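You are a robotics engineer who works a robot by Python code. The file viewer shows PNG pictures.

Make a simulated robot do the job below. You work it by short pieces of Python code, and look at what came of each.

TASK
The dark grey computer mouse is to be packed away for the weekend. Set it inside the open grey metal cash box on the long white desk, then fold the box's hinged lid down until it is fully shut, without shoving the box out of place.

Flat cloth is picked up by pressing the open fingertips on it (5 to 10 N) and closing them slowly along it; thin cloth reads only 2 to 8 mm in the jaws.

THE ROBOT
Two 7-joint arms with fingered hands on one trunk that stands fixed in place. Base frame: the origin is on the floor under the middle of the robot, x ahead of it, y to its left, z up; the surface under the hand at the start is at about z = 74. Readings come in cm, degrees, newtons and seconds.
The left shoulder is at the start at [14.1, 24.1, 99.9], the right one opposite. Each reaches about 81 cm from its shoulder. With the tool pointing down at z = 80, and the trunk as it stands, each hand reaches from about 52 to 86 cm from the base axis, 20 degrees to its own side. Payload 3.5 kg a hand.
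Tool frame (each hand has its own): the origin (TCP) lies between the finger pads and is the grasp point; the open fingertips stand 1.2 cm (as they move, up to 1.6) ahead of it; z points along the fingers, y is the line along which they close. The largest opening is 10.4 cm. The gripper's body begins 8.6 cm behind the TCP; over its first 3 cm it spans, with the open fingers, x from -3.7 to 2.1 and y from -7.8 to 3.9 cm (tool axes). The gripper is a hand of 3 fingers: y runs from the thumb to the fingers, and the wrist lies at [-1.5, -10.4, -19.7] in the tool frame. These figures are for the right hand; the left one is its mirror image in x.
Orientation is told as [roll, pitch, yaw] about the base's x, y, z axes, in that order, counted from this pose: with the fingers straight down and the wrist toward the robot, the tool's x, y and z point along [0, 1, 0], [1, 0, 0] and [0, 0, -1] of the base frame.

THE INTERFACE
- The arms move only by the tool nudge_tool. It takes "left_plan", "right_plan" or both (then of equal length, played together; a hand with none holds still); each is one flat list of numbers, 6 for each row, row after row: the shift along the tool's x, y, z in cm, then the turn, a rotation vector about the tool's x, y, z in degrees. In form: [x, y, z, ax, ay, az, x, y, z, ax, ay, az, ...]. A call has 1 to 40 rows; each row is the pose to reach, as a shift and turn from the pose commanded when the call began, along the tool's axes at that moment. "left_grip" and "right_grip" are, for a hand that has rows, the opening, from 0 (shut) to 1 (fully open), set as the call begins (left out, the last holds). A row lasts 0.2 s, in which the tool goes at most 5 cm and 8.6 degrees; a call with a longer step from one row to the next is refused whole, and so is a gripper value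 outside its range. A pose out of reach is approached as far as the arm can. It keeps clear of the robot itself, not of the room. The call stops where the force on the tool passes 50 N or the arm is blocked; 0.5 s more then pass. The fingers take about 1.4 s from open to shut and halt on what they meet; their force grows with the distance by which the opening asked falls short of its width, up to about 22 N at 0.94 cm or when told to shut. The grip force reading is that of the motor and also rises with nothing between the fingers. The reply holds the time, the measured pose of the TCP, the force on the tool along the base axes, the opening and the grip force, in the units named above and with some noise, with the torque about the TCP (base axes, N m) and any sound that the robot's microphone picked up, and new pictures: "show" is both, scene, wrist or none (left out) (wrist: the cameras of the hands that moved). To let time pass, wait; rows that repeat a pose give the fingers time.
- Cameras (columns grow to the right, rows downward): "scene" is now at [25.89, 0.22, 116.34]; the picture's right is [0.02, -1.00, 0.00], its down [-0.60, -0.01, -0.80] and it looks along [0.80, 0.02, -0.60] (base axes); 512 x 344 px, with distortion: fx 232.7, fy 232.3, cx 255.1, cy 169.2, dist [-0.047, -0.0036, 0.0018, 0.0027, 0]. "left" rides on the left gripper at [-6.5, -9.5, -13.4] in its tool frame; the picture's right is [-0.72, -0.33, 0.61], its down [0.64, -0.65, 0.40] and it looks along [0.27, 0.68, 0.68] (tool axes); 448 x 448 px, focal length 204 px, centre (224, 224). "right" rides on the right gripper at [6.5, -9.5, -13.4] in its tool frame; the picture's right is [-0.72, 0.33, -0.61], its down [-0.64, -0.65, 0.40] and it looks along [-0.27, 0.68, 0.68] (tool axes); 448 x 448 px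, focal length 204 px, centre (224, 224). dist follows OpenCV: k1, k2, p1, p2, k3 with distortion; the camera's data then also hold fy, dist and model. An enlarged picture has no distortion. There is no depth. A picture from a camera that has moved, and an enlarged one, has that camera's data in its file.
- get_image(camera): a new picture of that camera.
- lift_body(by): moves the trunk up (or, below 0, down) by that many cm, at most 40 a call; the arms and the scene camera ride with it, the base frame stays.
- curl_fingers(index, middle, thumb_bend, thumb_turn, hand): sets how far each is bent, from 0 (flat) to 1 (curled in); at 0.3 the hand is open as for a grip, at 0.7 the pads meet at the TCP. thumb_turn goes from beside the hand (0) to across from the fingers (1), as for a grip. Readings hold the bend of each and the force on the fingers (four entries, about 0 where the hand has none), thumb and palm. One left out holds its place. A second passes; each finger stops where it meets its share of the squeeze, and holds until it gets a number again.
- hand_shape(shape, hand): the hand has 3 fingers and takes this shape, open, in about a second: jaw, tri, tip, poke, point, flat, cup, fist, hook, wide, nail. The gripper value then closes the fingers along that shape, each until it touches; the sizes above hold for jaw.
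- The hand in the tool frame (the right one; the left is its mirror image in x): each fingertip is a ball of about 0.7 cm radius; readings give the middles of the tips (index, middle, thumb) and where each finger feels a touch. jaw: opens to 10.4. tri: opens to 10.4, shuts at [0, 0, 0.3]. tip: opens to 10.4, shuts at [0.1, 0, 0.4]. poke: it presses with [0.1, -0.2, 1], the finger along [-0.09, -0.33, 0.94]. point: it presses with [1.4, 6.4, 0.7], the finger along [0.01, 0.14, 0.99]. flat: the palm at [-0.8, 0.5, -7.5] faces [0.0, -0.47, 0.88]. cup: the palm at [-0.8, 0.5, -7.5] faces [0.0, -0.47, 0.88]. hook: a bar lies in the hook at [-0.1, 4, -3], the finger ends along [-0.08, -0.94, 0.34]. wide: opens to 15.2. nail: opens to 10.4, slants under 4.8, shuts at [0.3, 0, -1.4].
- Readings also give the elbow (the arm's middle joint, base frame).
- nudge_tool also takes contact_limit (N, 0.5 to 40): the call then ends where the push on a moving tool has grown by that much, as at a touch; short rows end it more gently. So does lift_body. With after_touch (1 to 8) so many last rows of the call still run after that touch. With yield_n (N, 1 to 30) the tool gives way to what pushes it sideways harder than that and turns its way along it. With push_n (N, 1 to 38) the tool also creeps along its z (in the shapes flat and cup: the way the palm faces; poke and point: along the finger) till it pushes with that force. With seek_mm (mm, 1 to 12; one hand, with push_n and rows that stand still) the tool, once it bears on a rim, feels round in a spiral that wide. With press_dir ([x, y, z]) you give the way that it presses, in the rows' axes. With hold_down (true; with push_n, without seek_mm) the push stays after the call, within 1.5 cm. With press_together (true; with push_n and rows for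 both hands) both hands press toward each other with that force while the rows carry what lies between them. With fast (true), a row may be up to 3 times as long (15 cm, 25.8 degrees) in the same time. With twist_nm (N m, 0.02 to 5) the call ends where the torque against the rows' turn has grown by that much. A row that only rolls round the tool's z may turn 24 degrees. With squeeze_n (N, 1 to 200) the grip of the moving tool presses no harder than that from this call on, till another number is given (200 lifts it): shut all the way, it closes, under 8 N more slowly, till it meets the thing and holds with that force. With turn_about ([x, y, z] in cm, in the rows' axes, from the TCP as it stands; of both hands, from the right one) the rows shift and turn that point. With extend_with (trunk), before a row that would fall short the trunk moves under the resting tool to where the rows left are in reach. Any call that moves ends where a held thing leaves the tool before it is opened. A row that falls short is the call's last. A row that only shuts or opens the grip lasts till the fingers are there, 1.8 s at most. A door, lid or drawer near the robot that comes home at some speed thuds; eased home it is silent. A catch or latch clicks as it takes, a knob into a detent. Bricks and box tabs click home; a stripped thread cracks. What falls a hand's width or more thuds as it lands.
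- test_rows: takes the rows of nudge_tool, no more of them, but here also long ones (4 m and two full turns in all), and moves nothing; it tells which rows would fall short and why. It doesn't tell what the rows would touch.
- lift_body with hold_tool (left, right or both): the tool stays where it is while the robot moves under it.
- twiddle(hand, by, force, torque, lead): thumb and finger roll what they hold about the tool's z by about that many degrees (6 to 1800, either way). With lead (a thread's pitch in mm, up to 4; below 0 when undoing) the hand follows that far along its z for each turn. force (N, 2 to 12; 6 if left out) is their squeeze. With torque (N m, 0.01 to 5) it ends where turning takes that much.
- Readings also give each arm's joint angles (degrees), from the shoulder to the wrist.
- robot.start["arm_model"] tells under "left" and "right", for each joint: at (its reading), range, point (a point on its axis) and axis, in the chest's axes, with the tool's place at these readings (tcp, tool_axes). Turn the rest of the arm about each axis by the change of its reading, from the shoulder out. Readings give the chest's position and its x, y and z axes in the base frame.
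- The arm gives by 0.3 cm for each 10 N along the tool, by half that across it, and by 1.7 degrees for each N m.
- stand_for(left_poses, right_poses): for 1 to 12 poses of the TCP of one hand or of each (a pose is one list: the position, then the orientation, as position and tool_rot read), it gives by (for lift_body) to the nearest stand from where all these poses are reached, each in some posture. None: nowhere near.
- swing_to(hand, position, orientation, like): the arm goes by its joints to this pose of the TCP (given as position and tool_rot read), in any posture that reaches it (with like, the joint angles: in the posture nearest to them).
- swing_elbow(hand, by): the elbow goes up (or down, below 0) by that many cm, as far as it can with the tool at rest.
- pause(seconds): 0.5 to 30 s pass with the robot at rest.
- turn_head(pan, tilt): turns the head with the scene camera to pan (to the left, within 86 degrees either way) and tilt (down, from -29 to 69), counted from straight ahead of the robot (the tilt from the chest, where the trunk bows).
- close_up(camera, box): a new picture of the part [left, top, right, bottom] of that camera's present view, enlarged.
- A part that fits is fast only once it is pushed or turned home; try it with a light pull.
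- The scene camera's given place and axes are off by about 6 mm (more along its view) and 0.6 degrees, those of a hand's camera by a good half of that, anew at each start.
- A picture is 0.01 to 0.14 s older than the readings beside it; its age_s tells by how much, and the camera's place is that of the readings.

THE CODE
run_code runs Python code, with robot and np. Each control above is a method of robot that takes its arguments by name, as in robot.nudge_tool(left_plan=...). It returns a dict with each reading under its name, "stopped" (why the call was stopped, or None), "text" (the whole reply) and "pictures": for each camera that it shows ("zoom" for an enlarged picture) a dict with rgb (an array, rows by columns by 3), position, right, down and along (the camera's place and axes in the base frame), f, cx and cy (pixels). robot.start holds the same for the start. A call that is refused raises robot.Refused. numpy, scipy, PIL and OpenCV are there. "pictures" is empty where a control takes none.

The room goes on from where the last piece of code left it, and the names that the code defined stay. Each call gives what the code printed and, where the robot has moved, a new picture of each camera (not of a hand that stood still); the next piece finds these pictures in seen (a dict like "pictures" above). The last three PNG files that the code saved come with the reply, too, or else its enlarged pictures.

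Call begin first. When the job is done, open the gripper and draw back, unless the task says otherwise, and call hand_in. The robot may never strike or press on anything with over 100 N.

Request:
begin()

```text
The code runs in /workdir/runs/start0.
t: 0.0
left_position: [45.95, 21.17, 114.46]
left_tool_rot: [0.0, 0.0, 0.0]
left_ft_force: [0.0, 0.8, -0.2]
left_wrist_torque: [0.0, -0.02, -0.01]
left_width: 10.4
left_finger_force: 0.0
left_shape: jaw
left_bend: [0.3, 0.3, 0.3, 0.97]
left_finger forces: [0.1, 0.1, 0.1, 0.1, 0.0, 0.1]
left_fingertips: [[-0.56, 5.79, 0.24], [1.0, 5.89, 0.45], [-0.02, -5.9, 0.23]]
left_joint angles: [149.4, 44.7, -65.3, 103.9, 98.7, -115.2, 61.6]
left_elbow: [31.3, 43.05, 115.73]
right_position: [55.02, -13.69, 108.66]
right_tool_rot: [0.0, 0.0, 0.0]
right_ft_force: [0.3, -0.1, -0.6]
right_wrist_torque: [-0.03, 0.03, -0.03]
right_width: 10.36
right_finger_force: 0.1
right_shape: jaw
right_bend: [0.3, 0.3, 0.3, 0.97]
right_finger forces: [0.0, 0.0, 0.1, 0.0, 0.0, 0.1]
right_fingertips: [[0.59, 5.77, 0.29], [-1.08, 5.87, 0.39], [0.07, -5.84, 0.2]]
right_joint angles: [129.3, 28.5, -57.3, 97.5, 76.5, -115.2, 61.5]
right_elbow: [39.77, -36.48, 110.58]
trunk travel left (down, up): [-10.0, 65.4]
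chest position: [12.14, -0.14, 100.54]
chest axes: [[0.9405, 0.0, -0.3397], [0.0, 1.0, 0.0], [0.3397, 0.0, 0.9405]]
head pan, tilt: [1.4, 37.1]
at 0 s; pictures: scene, right, left
```

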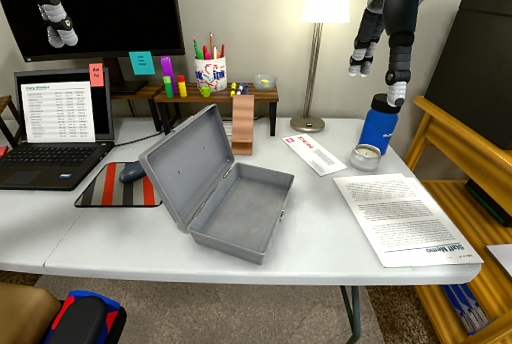

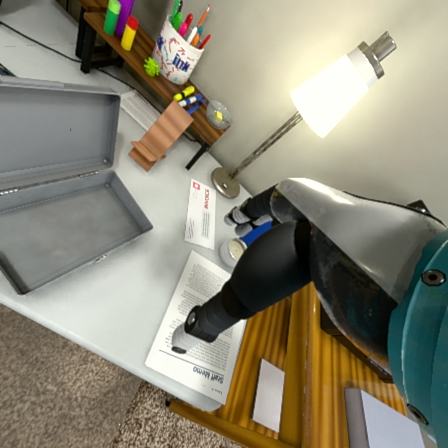

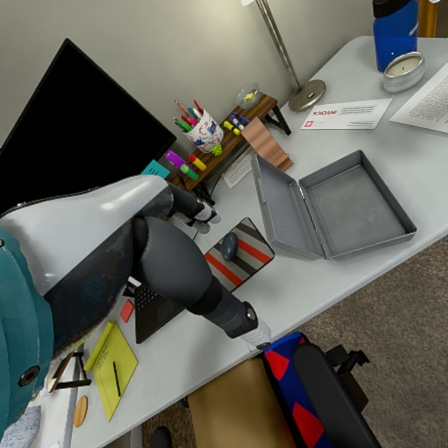

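```python
import numpy as np, cv2
from PIL import Image
print(robot.start.keys())
for k,v in robot.start['pictures'].items():
    print(k,{a:(b if a!='rgb' else b.shape) for a,b in v.items()})
print(robot.start['arm_model'])
z1=robot.close_up(camera='scene',box=[125,85,315,275])
z2=robot.close_up(camera='scene',box=[70,130,180,220])
for z in (z1,z2):
    print({a:(b if a!='rgb' else b.shape) for a,b in z['pictures']['zoom'].items()})
```

```text
dict_keys(['stopped', 'text', 't', 'left_position', 'left_tool_rot', 'left_ft_force', 'left_wrist_torque', 'left_width', 'left_finger_force', 'left_shape', 'left_bend', 'left_finger forces', 'left_fingertips', 'left_joint angles', 'left_elbow', 'right_position', 'right_tool_rot', 'right_ft_force', 'right_wrist_torque', 'right_width', 'right_finger_force', 'right_shape', 'right_bend', 'right_finger forces', 'right_fingertips', 'right_joint angles', 'right_elbow', 'trunk travel left (down, up)', 'chest position', 'chest axes', 'head pan, tilt', 'pictures', 'arm_model'])
scene {'position': array([ 25.89,   0.22, 116.34]), 'right': array([ 0.0244, -0.9997,  0.    ]), 'down': array([-0.6027, -0.0147, -0.7978]), 'along': array([ 0.7976,  0.0195, -0.6029]), 'f': 232.7, 'cx': 255.1, 'cy': 169.2, 'fy': 232.3, 'dist': array([-0.047 , -0.0036,  0.0018,  0.0027,  0.    ]), 'model': 'radial', 'age_s': 0.104, 'rgb': (344, 512, 3)}
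right {'position': array([ 45.57,  -7.33, 121.96]), 'right': array([ 0.3259, -0.7184,  0.6145]), 'down': array([-0.6522, -0.6414, -0.404 ]), 'along': array([ 0.6844, -0.2692, -0.6776]), 'f': 204.2, 'cx': 224.0, 'cy': 224.0, 'age_s': 0.098, 'rgb': (448, 448, 3)}
left {'position': array([ 36.37,  14.68, 127.85]), 'right': array([-0.3267, -0.7196, -0.6128]), 'down': array([-0.6525,  0.6407, -0.4046]), 'along': array([ 0.6837,  0.2677, -0.6788]), 'f': 204.2, 'cx': 224.0, 'cy': 224.0, 'age_s': 0.092, 'rgb': (448, 448, 3)}
{'left': {'at': [149.37, 44.65, -65.28, 103.87, 98.71, -115.17, 61.56], 'range': [[-66.0, 170.0], [-23.0, 147.0], [-147.0, 147.0], [2.0, 144.0], [-164.0, 164.0], [-115.0, 115.0], [-172.0, 172.0]], 'point': [[2.0, 17.35, 0.0], [2.0, 24.05, 0.0], [5.28, 30.41, 5.54], [12.83, 43.39, 20.65], [12.75, 37.82, 28.17], [10.47, 22.75, 39.41], [15.07, 22.75, 36.4]], 'axis': [[0.0, -1.0, 0.0], [-0.8605, 0.0, 0.5095], [-0.3625, -0.7028, -0.6121], [0.9314, -0.2975, -0.21], [0.1204, 0.7958, -0.5934], [-0.4807, -0.4763, -0.7362], [-0.8373, 0.0, 0.5467]], 'slides': [False, False, False, False, False, False, False], 'tcp': [26.99, 21.24, 24.4], 'tool_axes': [[-0.0001, 1.0, 0.0], [0.9405, 0.0001, 0.3397], [0.3397, 0.0, -0.9405]]}, 'right': {'at': [129.27, 28.48, -57.3, 97.54, 76.49, -115.17, 61.53], 'range': [[-66.0, 170.0], [-23.0, 147.0], [-147.0, 147.0], [2.0, 144.0], [-164.0, 164.0], [-115.0, 115.0], [-172.0, 172.0]], 'point': [[2.0, -17.35, 0.0], [2.0, -24.05, 0.0], [8.16, -28.37, 5.03], [22.43, -36.31, 18.71], [23.29, -30.3, 25.84], [21.01, -15.23, 37.07], [25.61, -15.23, 34.06]], 'axis': [[0.0, -1.0, 0.0], [0.633, 0.0, -0.7741], [0.6804, -0.4769, 0.5564], [-0.7321, -0.4748, 0.4884], [-0.1203, 0.7959, 0.5934], [0.4809, -0.4762, 0.7362], [0.8372, 0.0, -0.5468]], 'slides':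 [False, False, False, False, False, False, False], 'tcp': [37.53, -13.72, 22.06], 'tool_axes': [[-0.0003, 1.0, -0.0005], [0.9406, 0.0005, 0.3396], [0.3396, -0.0003, -0.9406]]}}
{'position': array([ 25.89,   0.22, 116.34]), 'right': array([ 0.0244, -0.9997,  0.    ]), 'down': array([-0.6027, -0.0147, -0.7978]), 'along': array([ 0.7976,  0.0195, -0.6029]), 'f': 410.9, 'cx': 321.2, 'cy': 153.3, 'age_s': 0.104, 'rgb': (346, 512, 3)}
{'position': array([ 25.89,   0.22, 116.34]), 'right': array([ 0.0244, -0.9997,  0.    ]), 'down': array([-0.6027, -0.0147, -0.7978]), 'along': array([ 0.7976,  0.0195, -0.6029]), 'f': 856.2, 'cx': 750.9, 'cy': 151.7, 'age_s': 0.104, 'rgb': (346, 512, 3)}
at 0 s; pictures: 002_zoom.png, 003_zoom.png
```

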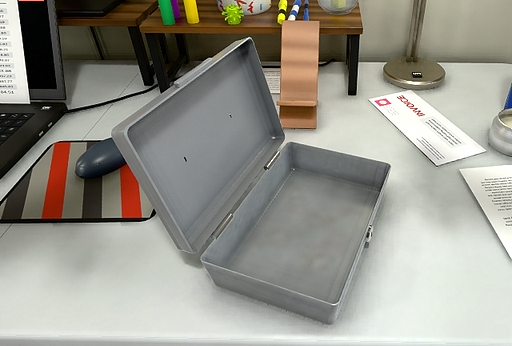

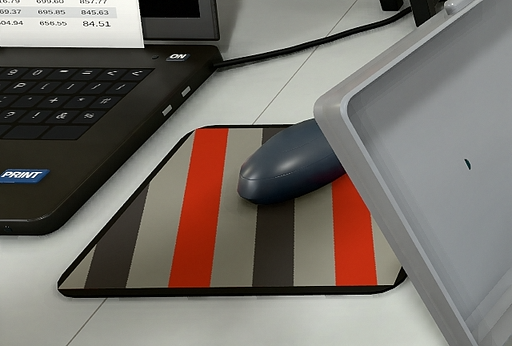

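```python
from scipy.spatial.transform import Rotation as Rot
np.set_printoptions(precision=2,suppress=True)
def ray(p,u,v):
    fx=p['f']; fy=p.get('fy',fx)
    if 'dist' in p and p['dist'] is not None:
        K=np.array([[fx,0,p['cx']],[0,fy,p['cy']],[0,0,1.]])
        xy=cv2.undistortPoints(np.array([[[u,v]]],float),K,np.array(p['dist'],float))[0,0]
    else: xy=np.array([(u-p['cx'])/fx,(v-p['cy'])/fy])
    d=xy[0]*np.array(p['right'])+xy[1]*np.array(p['down'])+np.array(p['along'])
    return np.array(p['position'],float),d/np.linalg.norm(d)
def onz(p,u,v,z):
    o,d=ray(p,u,v); return o+d*(z-o[2])/d[2]
def proj(p,P):
    q=np.array(P,float)-p['position']
    x,y,z=q@p['right'],q@p['down'],q@p['along']
    x/=z;y/=z
    if 'dist' in p and p['dist'] is not None:
        k1,k2,p1,p2,k3=p['dist'];r2=x*x+y*y
        s=1+k1*r2+k2*r2**2+k3*r2**3
        x,y=x*s+2*p1*x*y+p2*(r2+2*x*x),y*s+p1*(r2+2*y*y)+2*p2*x*y
    return np.array([p['cx']+p['f']*x,p['cy']+p.get('fy',p['f'])*y])
def tri(*obs):
    A=np.zeros((3,3));b=np.zeros(3);rs=[]
    for p,u,v in obs:
        o,d=ray(p,u,v);M=np.eye(3)-np.outer(d,d);A+=M;b+=M@o;rs.append((o,M))
    X=np.linalg.solve(A,b)
    return X,[round(float(np.linalg.norm(M@(X-o))),2) for o,M in rs]
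def zoom(cam,box):
    return robot.close_up(camera=cam,box=box)['pictures']['zoom']
def save(p,name,s=2):
    im=Image.fromarray(p['rgb']); im=im.resize((im.width*s,im.height*s),Image.LANCZOS); im.save(name)
S1=z1['pictures']['zoom'];S2=z2['pictures']['zoom']
L1=zoom('left',[235,125,425,285]); L2=zoom('left',[195,205,285,295]); R1=zoom('right',[0,70,230,300])
save(L1,'L1.png');save(L2,'L2.png');save(R1,'R1.png')
```

```text
at 0 s; pictures: L1.png, L2.png, R1.png
```

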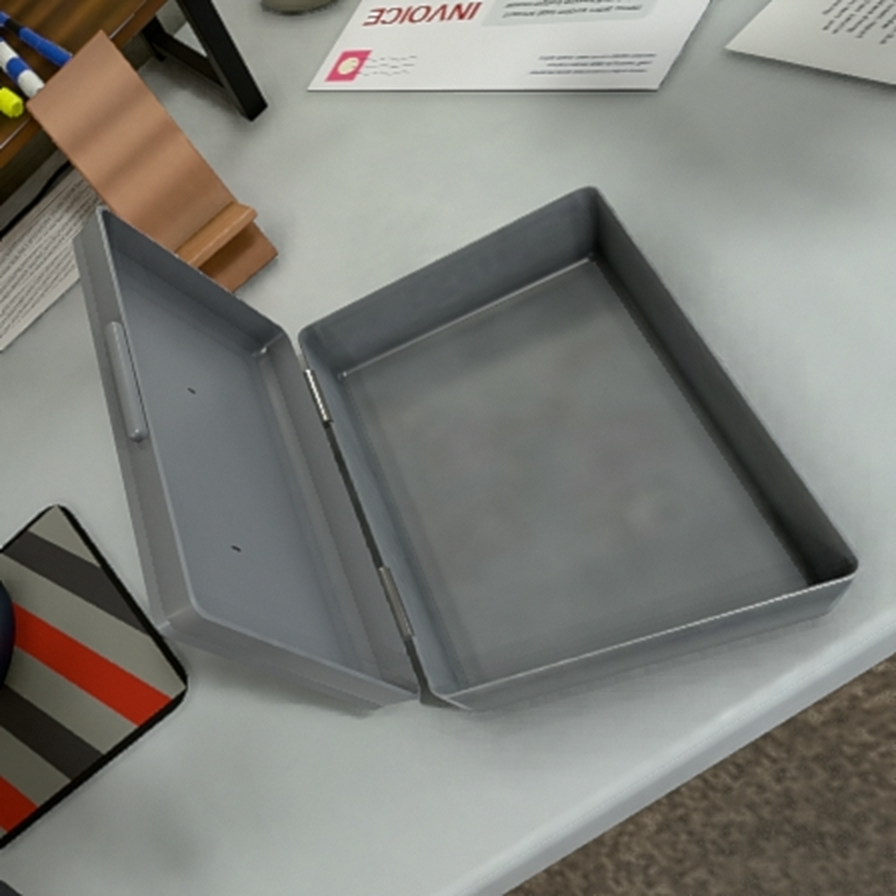

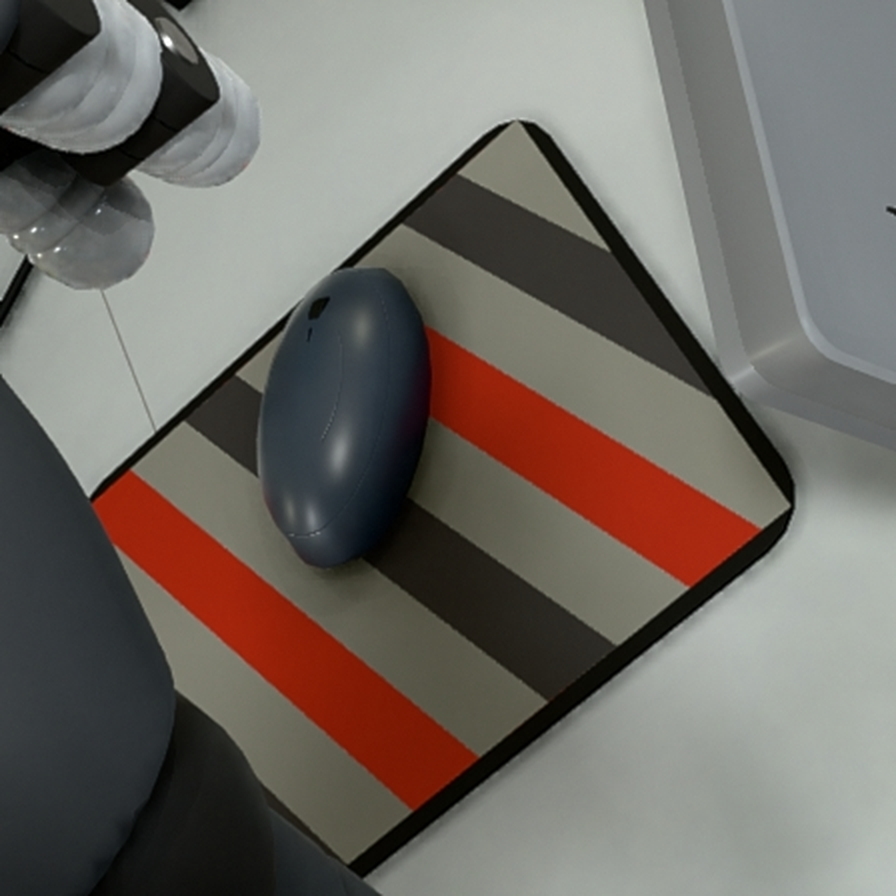

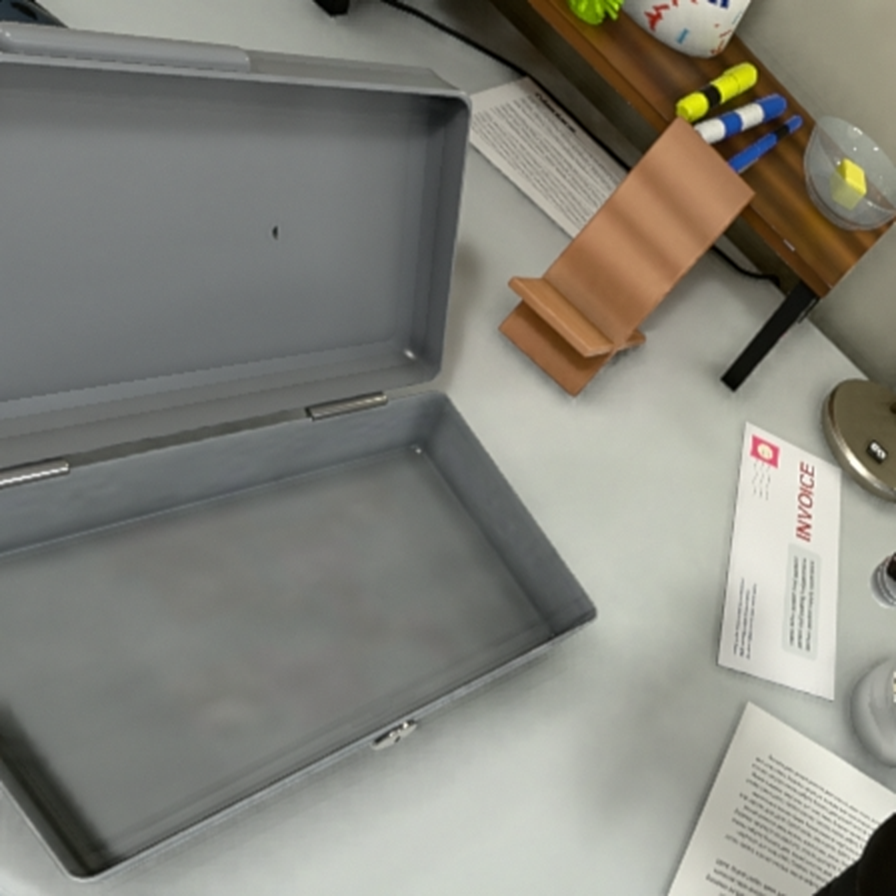

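```python
def h(p,u,v,s=2): return (p,(u+.5)/s-.5,(v+.5)/s-.5)
pts={
'rim far-front':[(S1,390,164),h(L1,593,185),h(R1,599,613)],
'rim far-hinge':[(S1,289,142),h(L1,298,332),h(R1,441,390)],
'rim near-front':[(S1,337,307),h(L1,860,570),h(R1,75,884)],
'rim near-hinge':[(S1,200,259),h(L1,437,700)],
'lid far top':[(S1,251,38),h(L1,102,207),h(R1,469,94)],
'lid near top':[(S1,125,129),h(L1,197,615)],
'lid far hinge':[(S1,285,137),h(L1,285,332),h(R1,440,380)],
'hinge far a':[(S1,278,153),h(L1,308,370),h(R1,385,399)],
'hinge far b':[(S1,266,169),h(L1,327,421),h(R1,308,414)],
'hinge near a':[(S1,232,214),h(L1,385,568),h(R1,68,467)],
'hinge near b':[(S1,215,238),h(L1,409,635)],
'hole far':[(S1,230,115),h(L1,192,390),h(R1,275,232)],
'hole near':[(S1,185,159),h(L1,236,548)],
'envelope c':[(S1,369,99),h(L1,307,89),h(R1,746,423)],
'envelope d':[(S1,437,165),h(L1,657,89),h(R1,719,665)],
'paper':[(S1,459,169),h(L1,726,47),h(R1,749,702)],
'floor far front':[(S1,379,191),h(L1,594,259)],
'floor far hinge':[(S1,293,169),h(L1,344,375),h(R1,417,450)],
'pad red near L':[(S2,168,287),h(L2,415,810)],
'pad red near R':[(S2,211,287),h(L2,479,760)],
'pad red2 near R':[(S2,377,285),h(L2,760,530)],
'pad red far L':[(S2,195,129),h(L2,94,498)],
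'mouse tail':[(S2,243,185),h(L2,305,548)],
'stand top L':[(S1,282,21),h(L1,28,103),h(R1,679,118)],
'stand top R':[(S1,319,21),h(L1,103,31),h(R1,753,194)],
}
P={}
for k,o in pts.items():
    P[k],e=tri(*o);print(k,P[k],e)
```

```text
rim far-front [72.79 -8.7  79.01] [0.11, 0.17, 0.28]
rim far-hinge [78.59  6.7  78.6 ] [0.11, 0.33, 0.34]
rim near-front [49.64 -0.61 78.93] [0.18, 0.38, 0.33]
rim near-hinge [55.72 15.03 78.16] [0.22, 0.22]
lid far top [80.16 11.23 95.02] [0.07, 0.19, 0.15]
lid near top [57.35 19.56 94.88] [0.26, 0.26]
lid far hinge [78.81  7.22 79.21] [0.2, 0.34, 0.5]
hinge far a [75.55  8.01 78.72] [0.02, 0.4, 0.41]
hinge far b [71.68  9.37 78.77] [0.06, 0.41, 0.38]
hinge near a [62.09 12.5  79.06] [0.22, 0.32, 0.35]
hinge near b [59.23 14.04 77.9 ] [0.09, 0.09]
hole far [73.47 13.91 86.64] [0.08, 0.29, 0.33]
hole near [64.38 17.53 86.06] [0.04, 0.04]
envelope c [101.28  -7.95  73.56] [0.15, 0.41, 0.56]
envelope d [ 78.95 -17.61  73.95] [0.2, 0.32, 0.5]
paper [ 77.91 -20.96  74.11] [0.17, 0.28, 0.44]
floor far front [72.55 -7.45 74.04] [0.01, 0.01]
floor far hinge [77.1   6.07 74.24] [0.12, 0.32, 0.4]
pad red near L [67.02 42.19 72.54] [0.09, 0.09]
pad red near R [67.27 39.46 72.28] [0.17, 0.17]
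pad red2 near R [67.47 27.57 72.62] [0.11, 0.11]
pad red far L [85.44 49.68 73.2 ] [0.38, 0.38]
mouse tail [77.25 41.68 73.42] [0.07, 0.07]
stand top L [101.49   9.19  89.92] [0.17, 0.47, 0.45]
stand top R [101.23   2.35  89.98] [0.13, 0.31, 0.39]
at 0 s; pictures: none, as the robot has not moved
```

```python
S0=robot.start['pictures']['scene']
for nm,(u,v) in dict(tail=(240,187),side=(300,200),far=(315,120)).items(): print(nm,onz(S2,u,v,75.5))
for nm,(u,v) in dict(tail=(315,560),nose=(360,268),l=(260,420),r=(432,390)).items(): print(nm,onz(*h(L2,u,v),75.5))
print('laptop',onz(S2,60,228,75),onz(S2,218,55,75))
print('pad',[onz(S2,u,v,74.3) for u,v in [(58,290),(195,127),(400,290)]])
R0=np.array([[0,1,0],[1,0,0],[0,0,-1.]]).T
def rotm(rpy): return Rot.from_euler('xyz',rpy,degrees=True).as_matrix()@R0
def torpy(R): return Rot.from_matrix(R@R0.T).as_euler('xyz',degrees=True)
AM=robot.start['arm_model']
def fk(hand,q,st):
    m=AM[hand];R=np.eye(3);t=np.zeros(3);pts=[]
    for i in range(7):
        p=np.array(m['point'][i]);a=np.array(m['axis'][i]);a=a/np.linalg.norm(a)
        pts.append(R@p+t)
        Ri=Rot.from_rotvec(a*np.radians(q[i]-m['at'][i])).as_matrix()
        t=t+R@(p-Ri@p);R=R@Ri
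    tcp=R@np.array(m['tcp'])+t;ax=R@np.array(m['tool_axes']).T
    C=np.array(st['chest axes']).T;c=np.array(st['chest position'])
    return np.array([C@p+c for p in pts]),C@tcp+c,C@ax
st=robot.start
print(fk('left',st['left_joint angles'],st))
cmd={s:[np.array(st[s+'_position'],float),rotm(st[s+'_tool_rot'])] for s in('left','right')}
from scipy.spatial.transform import Slerp
def rows_to(start,targets,step=3.0,ang=6.0):
    p0,Ra=start;rows=[];pp,Rp=p0,Ra
    for p,R in targets:
        p=np.array(p,float);dR=Rot.from_matrix(Rp.T@R).as_rotvec()
        n=max(1,int(np.ceil(max(np.linalg.norm(p-pp)/step,np.degrees(np.linalg.norm(dR))/ang))))
        for i in range(1,n+1):
            pi=pp+(p-pp)*i/n;Ri=Rp@Rot.from_rotvec(dR*i/n).as_matrix()
            rows.append(list(Ra.T@(pi-p0))+list(np.degrees(Rot.from_matrix(Ra.T@Ri).as_rotvec())))
        pp,Rp=p,R
    return rows
def flat(r): return [float(x) for a in r for x in a]
rows=rows_to(cmd['left'],[([70,34,104],rotm([0,0,50])),([76,36,90],rotm([0,0,50])),([76,36,76],rotm([0,0,50]))],step=5,ang=8)
print(len(rows),robot.test_rows(left_plan=flat(rows))['text'])
```

```text
tail [74.59 39.75 75.5 ]
side [73.21 34.58 75.5 ]
far [83.41 37.9  75.5 ]
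tail [74.98 40.52 75.5 ]
nose [83.71 34.24 75.5 ]
l [81.31 40.32 75.5 ]
r [77.37 33.95 75.5 ]
laptop [70.31 50.81 75.  ] [94.45 52.09 75.  ]
pad [array([64.98, 47.68, 74.3 ]), array([83.83, 48.72, 74.3 ]), array([65.54, 24.74, 74.3 ])]
(array([[ 14.02,  17.21,  99.86],
       [ 14.02,  23.91,  99.86],
       [ 18.98,  30.28, 103.96],
       [ 31.2 ,  43.27, 115.6 ],
       [ 33.68,  37.7 , 122.7 ],
       [ 35.36,  22.63, 134.05],
       [ 38.66,  22.64, 129.65]]), array([ 45.8 ,  21.14, 114.32]), array([[-0.,  1.,  0.],
       [ 1.,  0.,  0.],
       [ 0.,  0., -1.]]))
14 every row is in reach
left fingertips at the last pose, as now bent (base frame): [[80.1, 40.1, 75.6], [78.9, 41.3, 75.5], [72.2, 31.6, 75.7]]
at 0 s; pictures: scene
```

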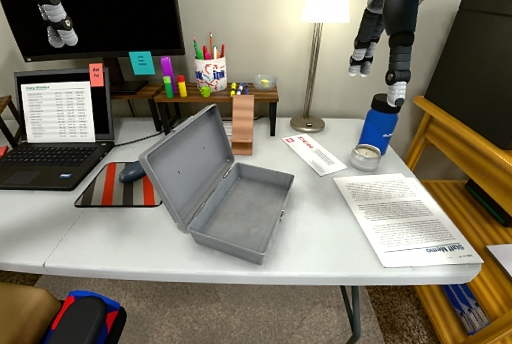

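```python
last=None
def rep(r,hands=('left',)):
    print('t',r['t'],'stopped',r['stopped'])
    for s in hands:
        print(s,r[s+'_position'],r[s+'_tool_rot'],'F',r[s+'_ft_force'],'w',r[s+'_width'],'g',r[s+'_finger_force'],'ff',r[s+'_finger forces'],'elbow',r[s+'_elbow'],'q',r[s+'_joint angles'])
    for l in r['text'].split('\n'):
        if any(w in l.lower() for w in('sound','heard','thud','click','short','touch')): print('  >>',l)
def go(hand,targets,step=3.0,ang=6.0,grip=None,hold=0,quiet=False,**kw):
    global last
    rows=rows_to(cmd[hand],targets,step,ang); rows+= [rows[-1]]*hold
    a={hand+'_plan':flat(rows)}
    if grip is not None: a[hand+'_grip']=grip
    r=robot.nudge_tool(**a,**kw); last=r
    pm=np.array(r[hand+'_position']);Rm=rotm(r[hand+'_tool_rot'])
    if r['stopped'] or np.linalg.norm(pm-np.array(targets[-1][0]))>0.8: cmd[hand]=[pm,Rm];print('(cmd reset to measured)')
    else: cmd[hand]=[np.array(targets[-1][0],float),targets[-1][1]]
    if not quiet: rep(r,(hand,))
    return r
r=go('left',[([58,29,112],rotm([0,0,25])),([73,35,102],rotm([0,0,52]))])
print(r['text'])
print(fk('left',r['left_joint angles'],r)[0])
```

```text
t 3.1 stopped None
left [72.84, 35.06, 101.86] [0.2, 0.0, 52.0] F [-0.3, 0.3, -0.6] w 10.4 g 0.0 ff [0.1, 0.0, 0.1, 0.0, 0.0, 0.0] elbow [39.97, 34.51, 111.66] q [134.2, 25.6, -94.2, 45.4, 66.0, -96.3, 64.6]
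t: 3.1
left_position: [72.84, 35.06, 101.86]
left_tool_rot: [0.2, 0.0, 52.0]
left_ft_force: [-0.3, 0.3, -0.6]
left_wrist_torque: [0.01, -0.01, 0.0]
left_width: 10.4
left_finger_force: 0.0
left_shape: jaw
left_bend: [0.3, 0.3, 0.3, 0.97]
left_finger forces: [0.1, 0.0, 0.1, 0.0, 0.0, 0.0]
left_fingertips: [[-0.56, 5.79, 0.24], [1.0, 5.89, 0.45], [-0.02, -5.9, 0.23]]
left_joint angles: [134.2, 25.6, -94.2, 45.4, 66.0, -96.3, 64.6]
left_elbow: [39.97, 34.51, 111.66]
right_position: [55.04, -13.7, 108.65]
right_tool_rot: [0.0, 0.0, 0.0]
right_ft_force: [0.1, -1.3, 0.3]
right_wrist_torque: [-0.01, 0.01, -0.02]
right_width: 10.36
right_finger_force: 0.1
right_shape: jaw
right_bend: [0.3, 0.3, 0.3, 0.97]
right_finger forces: [0.0, 0.0, 0.0, 0.0, 0.1, 0.0]
right_fingertips: [[0.59, 5.77, 0.29], [-1.08, 5.87, 0.39], [0.07, -5.84, 0.2]]
right_joint angles: [129.2, 28.5, -57.3, 97.6, 76.4, -115.1, 61.5]
right_elbow: [39.77, -36.48, 110.58]
left joints allow a turn about the tool's z of: [80.0, -10.0]
trunk travel left (down, up): [-10.0, 65.4]
chest position: [12.13, -0.14, 100.59]
chest axes: [[0.9407, 0.0, -0.3392], [0.0, 1.0, 0.0], [0.3392, 0.0, 0.9407]]
head pan, tilt: [1.4, 37.1]
[[ 14.01  17.21  99.91]
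 [ 14.01  23.91  99.91]
 [ 21.45  27.82 103.28]
 [ 40.    34.36 111.45]
 [ 48.65  34.06 115.02]
 [ 65.27  27.68 121.47]
 [ 67.29  30.3  117.07]]
at 3 s; pictures: scene, left
```

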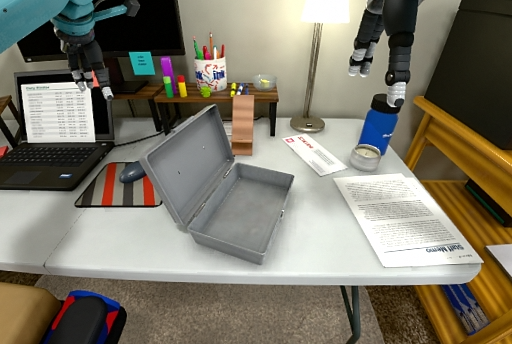

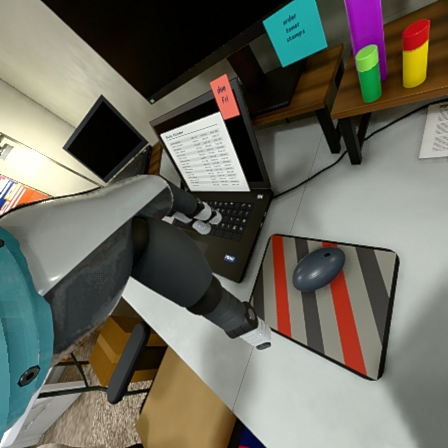

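```python
L3=zoom('left',[280,230,360,310]); L4=zoom('left',[240,215,420,395]); save(L3,'L3.png');save(L4,'L4.png')
print({a:b for a,b in L3.items() if a!='rgb'})
```

```text
{'position': array([ 72.14,  23.33, 115.26]), 'right': array([ 0.36, -0.7 , -0.62]), 'down': array([-0.91, -0.12, -0.4 ]), 'along': array([ 0.21,  0.71, -0.68]), 'f': 1143.8, 'cx': -313.6, 'cy': -33.6, 'age_s': 0.1}
at 3 s; pictures: L3.png, L4.png
```

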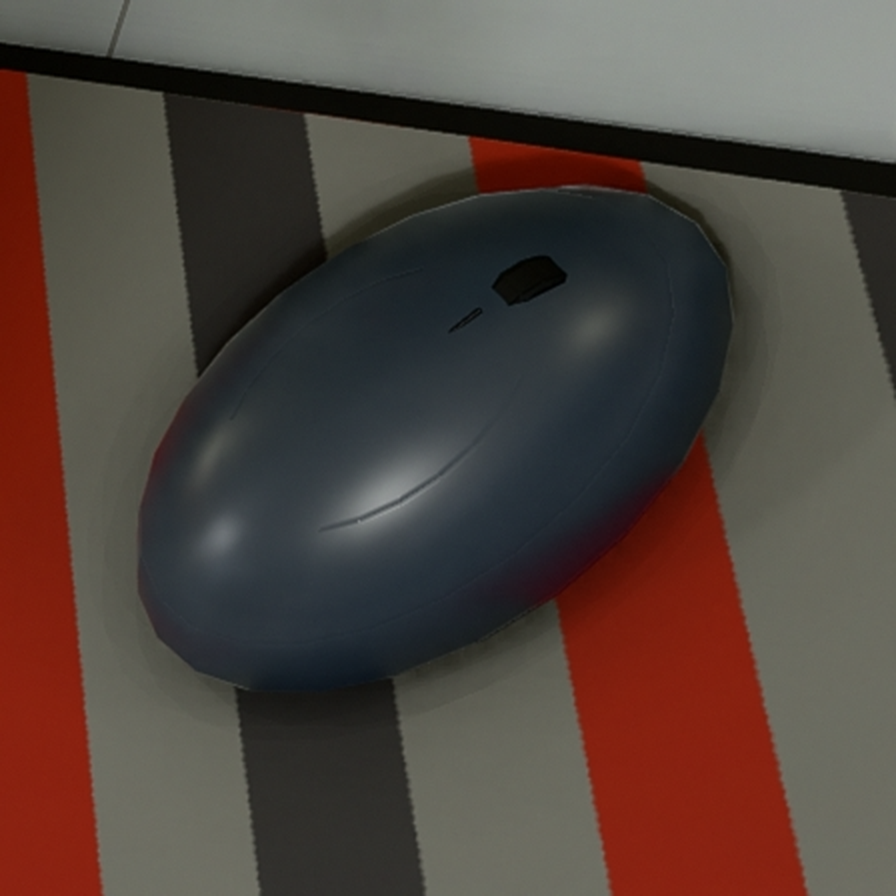

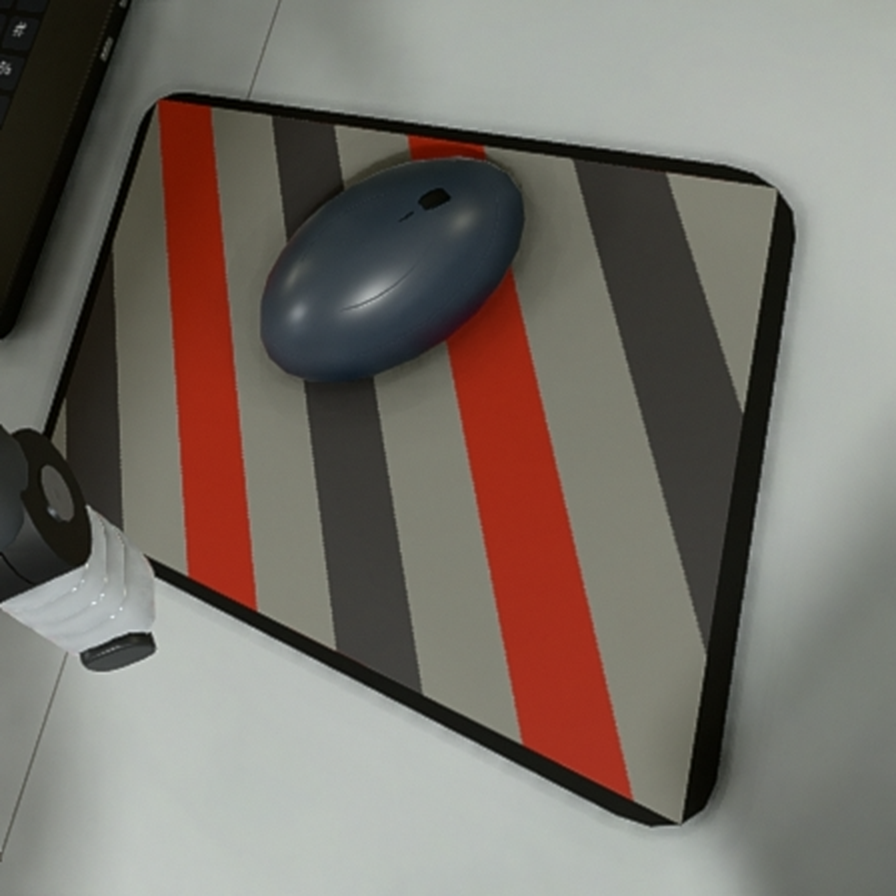

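```python
for k,o in {'wheel':[h(L2,318,307),h(L3,530,278)],'led':[h(L2,310,334),h(L3,465,320)],
 'red2 near R':[h(L2,760,530),h(L4,633,798)],'red2 near L':[h(L2,692,586),h(L4,523,742)],'dark near L':[h(L2,553,701),h(L4,335,651)],
 'dark far':[h(L2,458,174),h(L4,668,173)],'red far':[h(L2,130,471),h(L4,212,107)]}.items(): print(k,*tri(*o))
out3=[(140,520),(160,445),(198,377),(260,305),(330,258),(410,215),(480,194),(560,186),(650,195),(700,225),(728,268),(733,325),(718,400),(685,465),(625,540),(555,600),(475,643),(395,677),(300,692),(240,688),(195,672),(158,637),(139,590)]
out2=[(258,460),(262,400),(278,345),(300,303),(335,270),(385,268),(405,288),(427,330),(432,390),(424,450),(408,498),(385,535),(360,558),(328,568),(305,562),(275,520)]
outS=[(238,190),(243,170),(258,148),(280,131),(312,119),(330,184),(300,195),(262,205),(245,199)]
from scipy.optimize import least_squares
def sil_res(x):
    c=x[:3];a=x[3:6];R=Rot.from_euler('z',x[6],degrees=True).as_matrix();res=[]
    for p,ol,s in((L3,out3,2),(L2,out2,2),(S2,outS,1)):
        for u,v in ol:
            o,d=ray(*h(p,u,v,s));o=(R.T@(o-c))/a;d=(R.T@d)/a;d/=np.linalg.norm(d)
            res.append((np.linalg.norm(o-(o@d)*d)-1)*3*(0.4 if s==1 else 1))
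    res.append((x[5]-1.8)*.3)
    return res
f=least_squares(sil_res,[79,37,75.7,5.5,3,1.8,-36]);print(f.x,np.std(f.fun))
```

```text
wheel [81.2  35.22 78.17] [0.04, 0.04]
led [80.27 35.84 78.44] [0.01, 0.01]
red2 near R [66.15 27.09 74.83] [0.02, 0.02]
red2 near L [66.07 29.82 74.76] [0.03, 0.03]
dark near L [65.8  35.44 74.83] [0.07, 0.07]
dark far [84.49 29.42 75.02] [0.03, 0.03]
red far [84.02 46.36 74.95] [0.1, 0.1]
[ 78.84  37.01  75.66   5.46   3.15   2.52 -34.67] 0.10978576513078077
at 3 s; pictures: none, as the robot has not moved
```

```python
Rg=rotm([0,0,55])
r=go('left',[([78.8,37.0,96],Rg)],step=2)
r=go('left',[([78.8,37.0,84],Rg)],step=1.0,contact_limit=6)
print(fk('left',r['left_joint angles'],r)[0])
```

```text
(cmd reset to measured)
t 4.5 stopped None
left [76.79, 36.53, 97.72] [0.1, 0.3, 53.9] F [-0.3, 0.0, 0.1] w 10.4 g 0.0 ff [0.1, 0.1, 0.0, 0.1, 0.1, 0.1] elbow [42.87, 25.28, 109.03] q [128.0, 7.7, -94.8, 5.9, 65.8, -83.6, 49.1]
  >> left hand out of reach, approached as far as the arm can: row 4 (row 4: the arm is stretched; short by 1.0 cm and 0.0 degrees)
(cmd reset to measured)
t 6.5 stopped None
left [77.55, 36.74, 93.62] [0.1, 0.2, 54.4] F [-0.9, -1.2, 0.4] w 10.4 g 0.1 ff [0.0, 0.0, 0.0, 0.1, 0.0, 0.1] elbow [43.79, 23.96, 106.8] q [123.8, 5.6, -93.7, 1.2, 64.8, -79.3, 49.1]
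  >> left hand out of reach, approached as far as the arm can: row 5 (row 5: joint 4 at its end (1 is at the shoulder); short by 1.0 cm and 0.0 degrees)
[[ 14.24  17.39  99.69]
 [ 14.24  24.09  99.69]
 [ 22.99  24.97 101.84]
 [ 43.7   24.18 106.74]
 [ 52.07  27.73 108.97]
 [ 70.41  29.19 113.45]
 [ 72.32  31.86 109.05]]
at 7 s; pictures: scene, left
```

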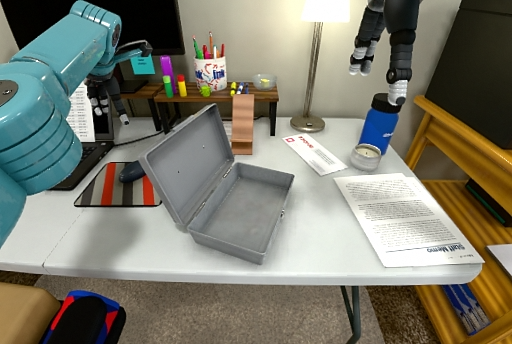

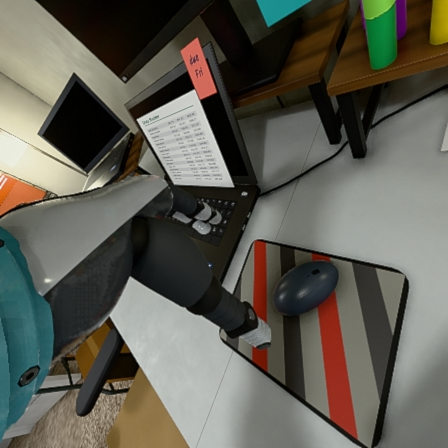

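```python
def tilt(R,ax,deg): return R@Rot.from_euler(ax,deg,degrees=True).as_matrix()
for t in (-12,-8,8):
    Rt=tilt(Rg,'y',t); w=np.array([78.8,37,76])+Rt@np.array([1.5,-10.4,-19.7])
    rows=rows_to(cmd['left'],[([77.5,37,92],Rt),([78.8,37,86],Rt),([78.8,37,76],Rt)],step=3)
    print(t,w,torpy(Rt),robot.test_rows(left_plan=flat(rows))['text'])
print(robot.stand_for(left_poses=[[78.8,37,76,0,0,55],[78.8,37,90,0,0,55]])['text'])
```

```text
-12 [68.28 31.67 94.96] [-12.   0.  55.] left hand would fall short: row 1, 2, 3, 4, 5, 6, 7, 8, 9, 10 (row 1: joint 4 at its end (1 is at the shoulder); short by 0.5 cm and 4.0 degrees; another posture of the arm reaches the last pose; with extend_with the robot looks for a place from which the rows are in reach)
left fingertips at the last pose, as now bent (base frame): [[82.7, 41.4, 75.9], [81.4, 42.4, 75.5], [75.5, 32.1, 75.9]]
-8 [69.37 30.91 95.3 ] [-8.  0. 55.] left hand would fall short: row 1, 2, 3, 4, 5, 6, 7, 8, 9 (row 1: joint 4 at its end (1 is at the shoulder); short by 0.7 cm and 4.0 degrees; another posture of the arm reaches the last pose; with extend_with the robot looks for a place from which the rows are in reach)
left fingertips at the last pose, as now bent (base frame): [[82.7, 41.4, 75.9], [81.4, 42.4, 75.6], [75.5, 32.1, 75.9]]
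8 [73.86 27.76 95.72] [ 8.  0. 55.] left hand would fall short: row 1, 2, 3, 4, 5, 6, 7, 8, 9 (row 1: the arm is stretched; short by 0.6 cm and 3.0 degrees; the last pose is in reach with the trunk moved by -5.0 cm; with extend_with the robot looks for a place from which the rows are in reach)
left fingertips at the last pose, as now bent (base frame): [[82.6, 41.4, 75.7], [81.3, 42.5, 75.9], [75.5, 32.1, 75.9]]
by: None
at 7 s; pictures: scene
```

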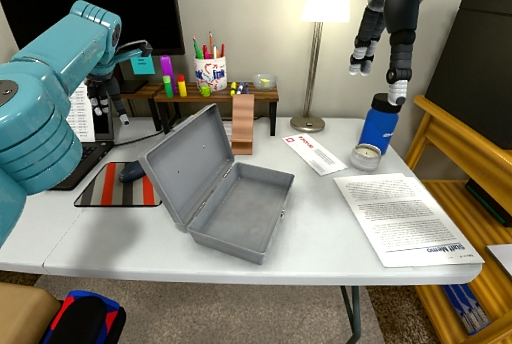

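```python
Rt=tilt(Rg,'y',-10)
for tg in ([([73,35,95],cmd['left'][1])],[([73,35,95],cmd['left'][1]),([74,36,94],Rt),([78.8,37,86],Rt),([78.8,37,76],Rt)]):
    rows=rows_to(cmd['left'],tg,step=2)
    print(len(rows),robot.test_rows(left_plan=flat(rows))['text'])
print(robot.stand_for(left_poses=[[78.8,37,76,-10,0,55],[78.8,37,88,-10,0,55]])['text'])
```

```text
3 left hand would fall short: row 1, 2, 3 (row 1: joint 4 at its end (1 is at the shoulder); short by 1.6 cm and 0.0 degrees; another posture of the arm reaches the last pose; with extend_with the robot looks for a place from which the rows are in reach)
left fingertips at the last pose, as now bent (base frame): [[76.9, 39.3, 94.8], [75.6, 40.4, 94.7], [69.6, 30.1, 94.9]]
15 left hand would fall short: row 1, 2, 3, 4, 5, 6, 7, 8, 9, 10, 11, 12, 13, 14, 15 (row 1: joint 4 at its end (1 is at the shoulder); short by 1.6 cm and 0.0 degrees; another posture of the arm reaches the last pose; with extend_with the robot looks for a place from which the rows are in reach)
left fingertips at the last pose, as now bent (base frame): [[82.7, 41.4, 75.9], [81.4, 42.4, 75.5], [75.5, 32.1, 75.9]]
by: -10.0
at 7 s; pictures: scene
```

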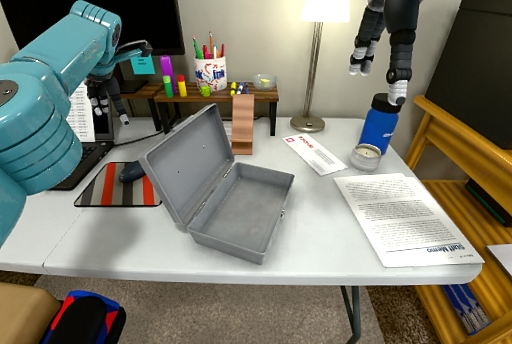

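```python
qa=np.array(last['left_joint angles']);qb=np.array([134.2,25.6,-94.2,45.4,66.0,-96.3,64.6])
path=np.array([fk('left',qa+(qb-qa)*s,last)[1] for s in np.linspace(0,1,8)]);print(path)
if path[:,0].max()<80 and path[:,2].min()>92:
    r=robot.swing_to(hand='left',position=[73,35,102],orientation=[0,0,52],like=[float(x) for x in qb]);last=r;rep(r)
    cmd['left']=[np.array([73,35,102.]),rotm([0,0,52])]
    for t in (-10,-14):
        Rt=tilt(Rg,'y',t)
        rows=rows_to(cmd['left'],[([74,36,98],Rt),([78.8,37,86],Rt),([78.8,37,76],Rt)],step=2)
        print(len(rows),robot.test_rows(left_plan=flat(rows))['text'])
```

```text
[[ 77.67  36.75  93.69]
 [ 77.62  36.39  94.95]
 [ 77.35  36.06  96.16]
 [ 76.87  35.79  97.33]
 [ 76.19  35.56  98.44]
 [ 75.32  35.39  99.48]
 [ 74.27  35.28 100.45]
 [ 73.05  35.22 101.34]]
t 8.3 stopped None
left [73.04, 34.85, 101.92] [-0.2, 0.0, 52.0] F [-0.3, -0.4, -0.5] w 10.4 g 0.0 ff [0.0, 0.0, 0.1, 0.1, 0.0, 0.1] elbow [40.46, 34.25, 110.77] q [132.6, 25.2, -89.7, 44.8, 62.3, -97.5, 63.8]
15 every row is in reach
left fingertips at the last pose, as now bent (base frame): [[82.7, 41.4, 75.8], [81.4, 42.4, 75.4], [75.4, 32.1, 75.8]]
15 every row is in reach
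left fingertips at the last pose, as now bent (base frame): [[82.7, 41.4, 75.9], [81.4, 42.4, 75.3], [75.5, 32.1, 75.8]]
at 8 s; pictures: scene, left
```

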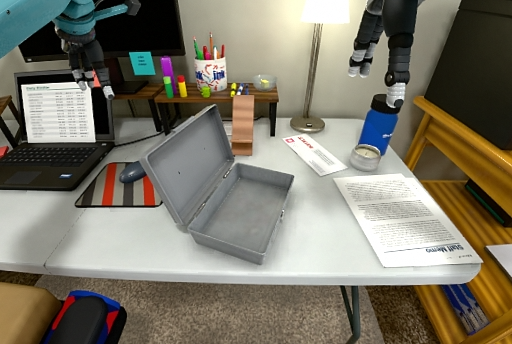

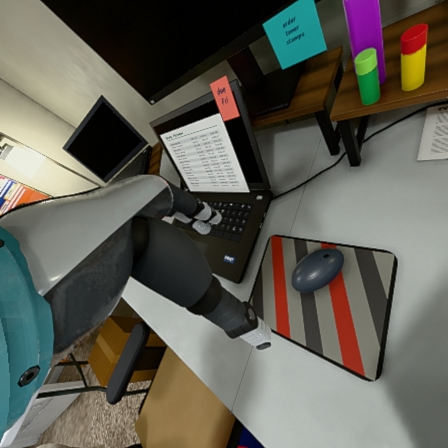

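```python
Rt=tilt(Rg,'y',-10)
r=go('left',[([74,36,98],Rt),([77,37,92],Rt)],step=2,ang=4)
r=go('left',[([78.8,37,86],Rt),([78.8,37,81.5],Rt)],step=1,contact_limit=6)
print(fk('left',r['left_joint angles'],r)[0])
L5=zoom('left',[150,160,350,360]);save(L5,'L5.png')
```

```text
t 10.1 stopped None
left [77.06, 36.99, 92.08] [-10.0, -0.3, 54.8] F [0.1, -0.5, 0.6] w 10.4 g 0.0 ff [0.1, 0.0, 0.1, 0.1, 0.0, 0.0] elbow [40.62, 37.92, 105.34] q [120.2, 32.9, -86.7, 52.7, 58.1, -83.6, 76.7]
t 14.8 stopped None
left [78.87, 36.93, 81.57] [-10.0, -0.3, 54.8] F [0.1, 0.0, -0.6] w 10.4 g 0.1 ff [0.1, 0.1, 0.0, 0.0, 0.0, 0.0] elbow [41.45, 37.2, 100.73] q [110.6, 31.2, -89.6, 49.6, 55.6, -72.9, 81.7]
[[ 14.16  17.32  99.78]
 [ 14.16  24.02  99.78]
 [ 21.9   28.71  99.87]
 [ 41.44  37.19 100.13]
 [ 50.8   37.11 100.27]
 [ 68.76  31.13 100.59]
 [ 71.3   33.41  96.28]]
at 15 s; pictures: scene, left, L5.png
```

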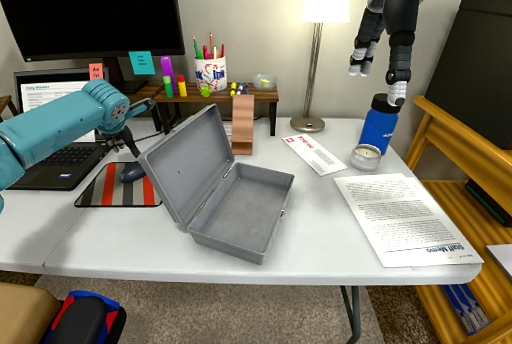

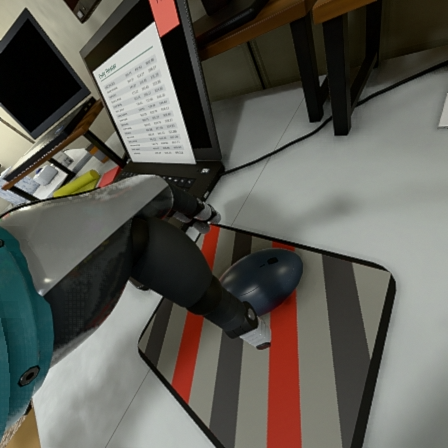

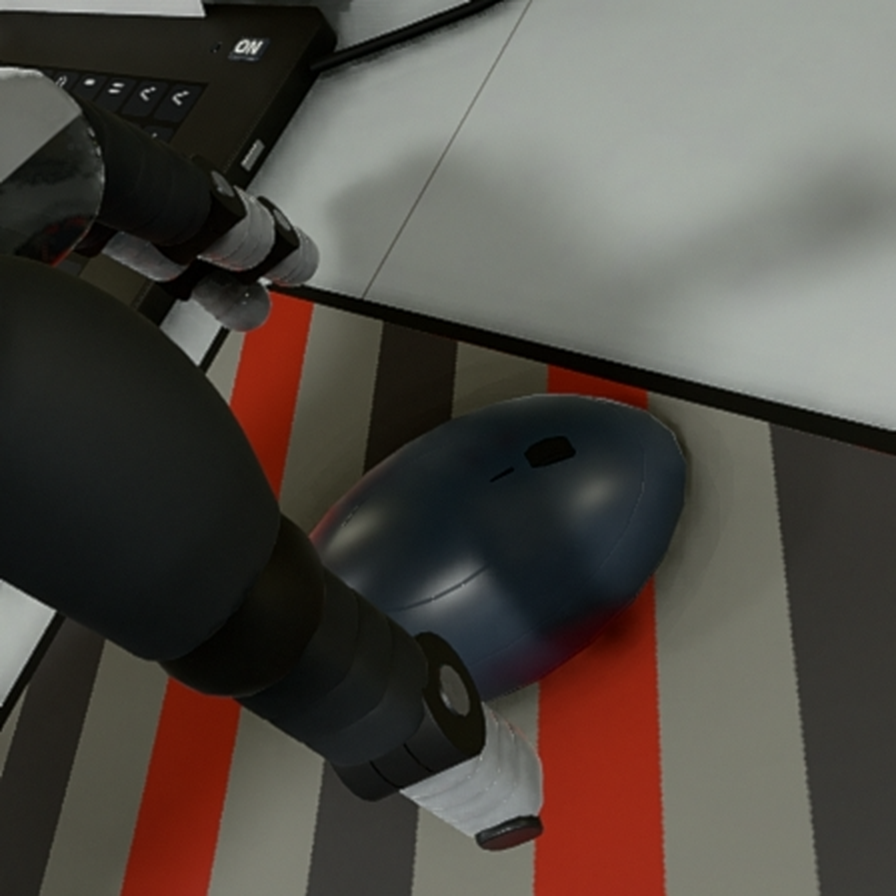

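```python
for k,o in {'wheel':[h(L2,318,307),h(L3,530,278),h(L5,550,451)],'led':[h(L2,310,334),h(L3,465,320),h(L5,502,474)],
 'red far':[h(L4,212,107),h(L5,313,304)],'dark far':[h(L4,575,159),h(L5,768,422)]}.items(): print(k,*tri(*o))
out5=[(312,535),(345,495),(385,460),(440,425),(500,403),(560,394),(615,400),(655,415),(680,440),(686,480),(675,530),(645,590),(605,632),(545,677),(490,700)]
def sil_res(x):
    c=x[:3];a=x[3:6];R=Rot.from_euler('z',x[6],degrees=True).as_matrix();res=[]
    for p,ol,s in((L3,out3,2),(L2,out2,2),(L5,out5,2)):
        for u,v in ol:
            o,d=ray(*h(p,u,v,s));o=(R.T@(o-c))/a;d=(R.T@d)/a;d/=np.linalg.norm(d)
            res.append((np.linalg.norm(o-(o@d)*d)-1)*3)
    return res
f=least_squares(sil_res,[79,37,75.7,5.5,3,1.8,-36]);print(f.x,np.std(f.fun))
r=go('left',[([78.8,37,81.0],Rt)],grip=0.85,hold=3)
print(r['left_fingertips'])
r=go('left',[([78.8,37,77.5],Rt)],step=0.5,contact_limit=3)
```

```text
wheel [81.25 35.2  78.06] [0.1, 0.03, 0.11]
led [80.34 35.84 78.29] [0.07, 0.06, 0.11]
red far [84.2  46.64 74.25] [0.01, 0.01]
dark far [84.45 32.12 74.94] [0.02, 0.02]
[ 78.73  36.89  75.93   5.45   3.07   2.6  -35.29] 0.05410179047821345
t 15.9 stopped None
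left [78.8, 36.94, 80.96] [-10.0, -0.3, 54.8] F [-0.6, -0.5, 0.3] w 8.66 g 0.1 ff [0.0, 0.1, 0.0, 0.1, 0.0, 0.0] elbow [41.39, 37.12, 99.93] q [110.1, 31.2, -89.6, 49.6, 55.4, -72.5, 81.9]
[[-0.61, 4.82, 0.44], [1.08, 5.06, 0.43], [0.14, -4.73, 0.37]]
t 17.7 stopped None
left [78.86, 36.95, 77.53] [-10.0, -0.3, 54.8] F [-0.5, 0.3, 0.0] w 8.94 g 0.0 ff [0.0, 0.0, 0.0, 0.1, 0.1, 0.1] elbow [41.61, 36.99, 98.1] q [106.4, 31.0, -89.6, 49.0, 53.6, -69.5, 83.7]
at 18 s; pictures: scene, left
```

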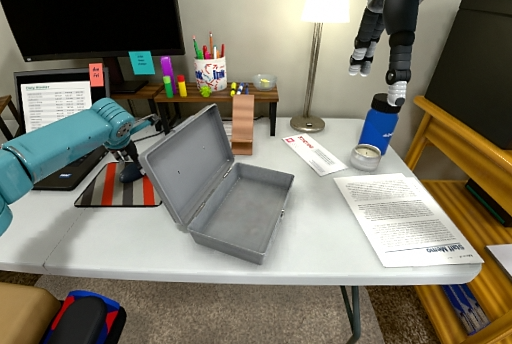

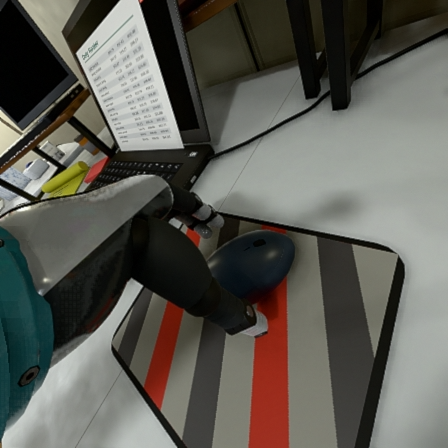

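```python
r=go('left',[([78.75,36.95,75.3],Rt)],step=0.2,contact_limit=2.5)
print(r['text'])
```

```text
(cmd reset to measured)
t 20.7 stopped stopped in row 12 (left hand): the force on the tool changed by as much as was asked; the commanded pose now lies on the row's line, as far along as the tool got
left [78.79, 36.93, 75.81] [-10.0, -0.4, 54.8] F [-0.7, 0.6, 0.4] w 8.94 g 0.1 ff [0.0, 0.6, 0.1, 0.0, 0.1, 0.0] elbow [41.31, 36.76, 97.55] q [105.2, 30.3, -91.9, 47.9, 54.2, -66.9, 85.1]
  >> left_touch: [-, [1.44, 5.27, 1.22], -]
t: 20.7
left_position: [78.79, 36.93, 75.81]
left_tool_rot: [-10.0, -0.4, 54.8]
left_ft_force: [-0.7, 0.6, 0.4]
left_wrist_torque: [0.02, -0.03, 0.0]
left_width: 8.94
left_finger_force: 0.1
left_shape: jaw
left_bend: [0.36, 0.36, 0.35, 0.98]
left_finger forces: [0.0, 0.6, 0.1, 0.0, 0.1, 0.0]
left_fingertips: [[-0.56, 5.25, 0.45], [1.1, 5.23, 0.39], [-0.08, -5.2, 0.31]]
left_touch: [-, [1.44, 5.27, 1.22], -]
left_joint angles: [105.2, 30.3, -91.9, 47.9, 54.2, -66.9, 85.1]
left_elbow: [41.31, 36.76, 97.55]
right_position: [55.02, -13.7, 108.66]
right_tool_rot: [0.0, 0.0, 0.0]
right_ft_force: [-0.5, 0.3, -0.6]
right_wrist_torque: [0.0, -0.01, 0.01]
right_width: 10.36
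right_finger_force: 0.1
right_shape: jaw
right_bend: [0.3, 0.3, 0.3, 0.97]
right_finger forces: [0.0, 0.1, 0.0, 0.0, 0.0, 0.0]
right_fingertips: [[0.59, 5.77, 0.29], [-1.08, 5.87, 0.39], [0.07, -5.84, 0.2]]
right_joint angles: [129.2, 28.5, -57.3, 97.6, 76.4, -115.1, 61.5]
right_elbow: [39.54, -36.53, 110.28]
left joints allow a turn about the tool's z of: [80.0, -20.0]
trunk travel left (down, up): [-10.1, 65.4]
chest position: [12.2, -0.04, 100.66]
chest axes: [[0.9407, 0.0, -0.3392], [0.0, 1.0, 0.0], [0.3392, 0.0, 0.9407]]
head pan, tilt: [1.4, 37.1]
stopped in row 12 (left hand): the force on the tool changed by as much as was asked; the commanded pose now lies on the row's line, as far along as the tool got
at 21 s; pictures: scene, left
```

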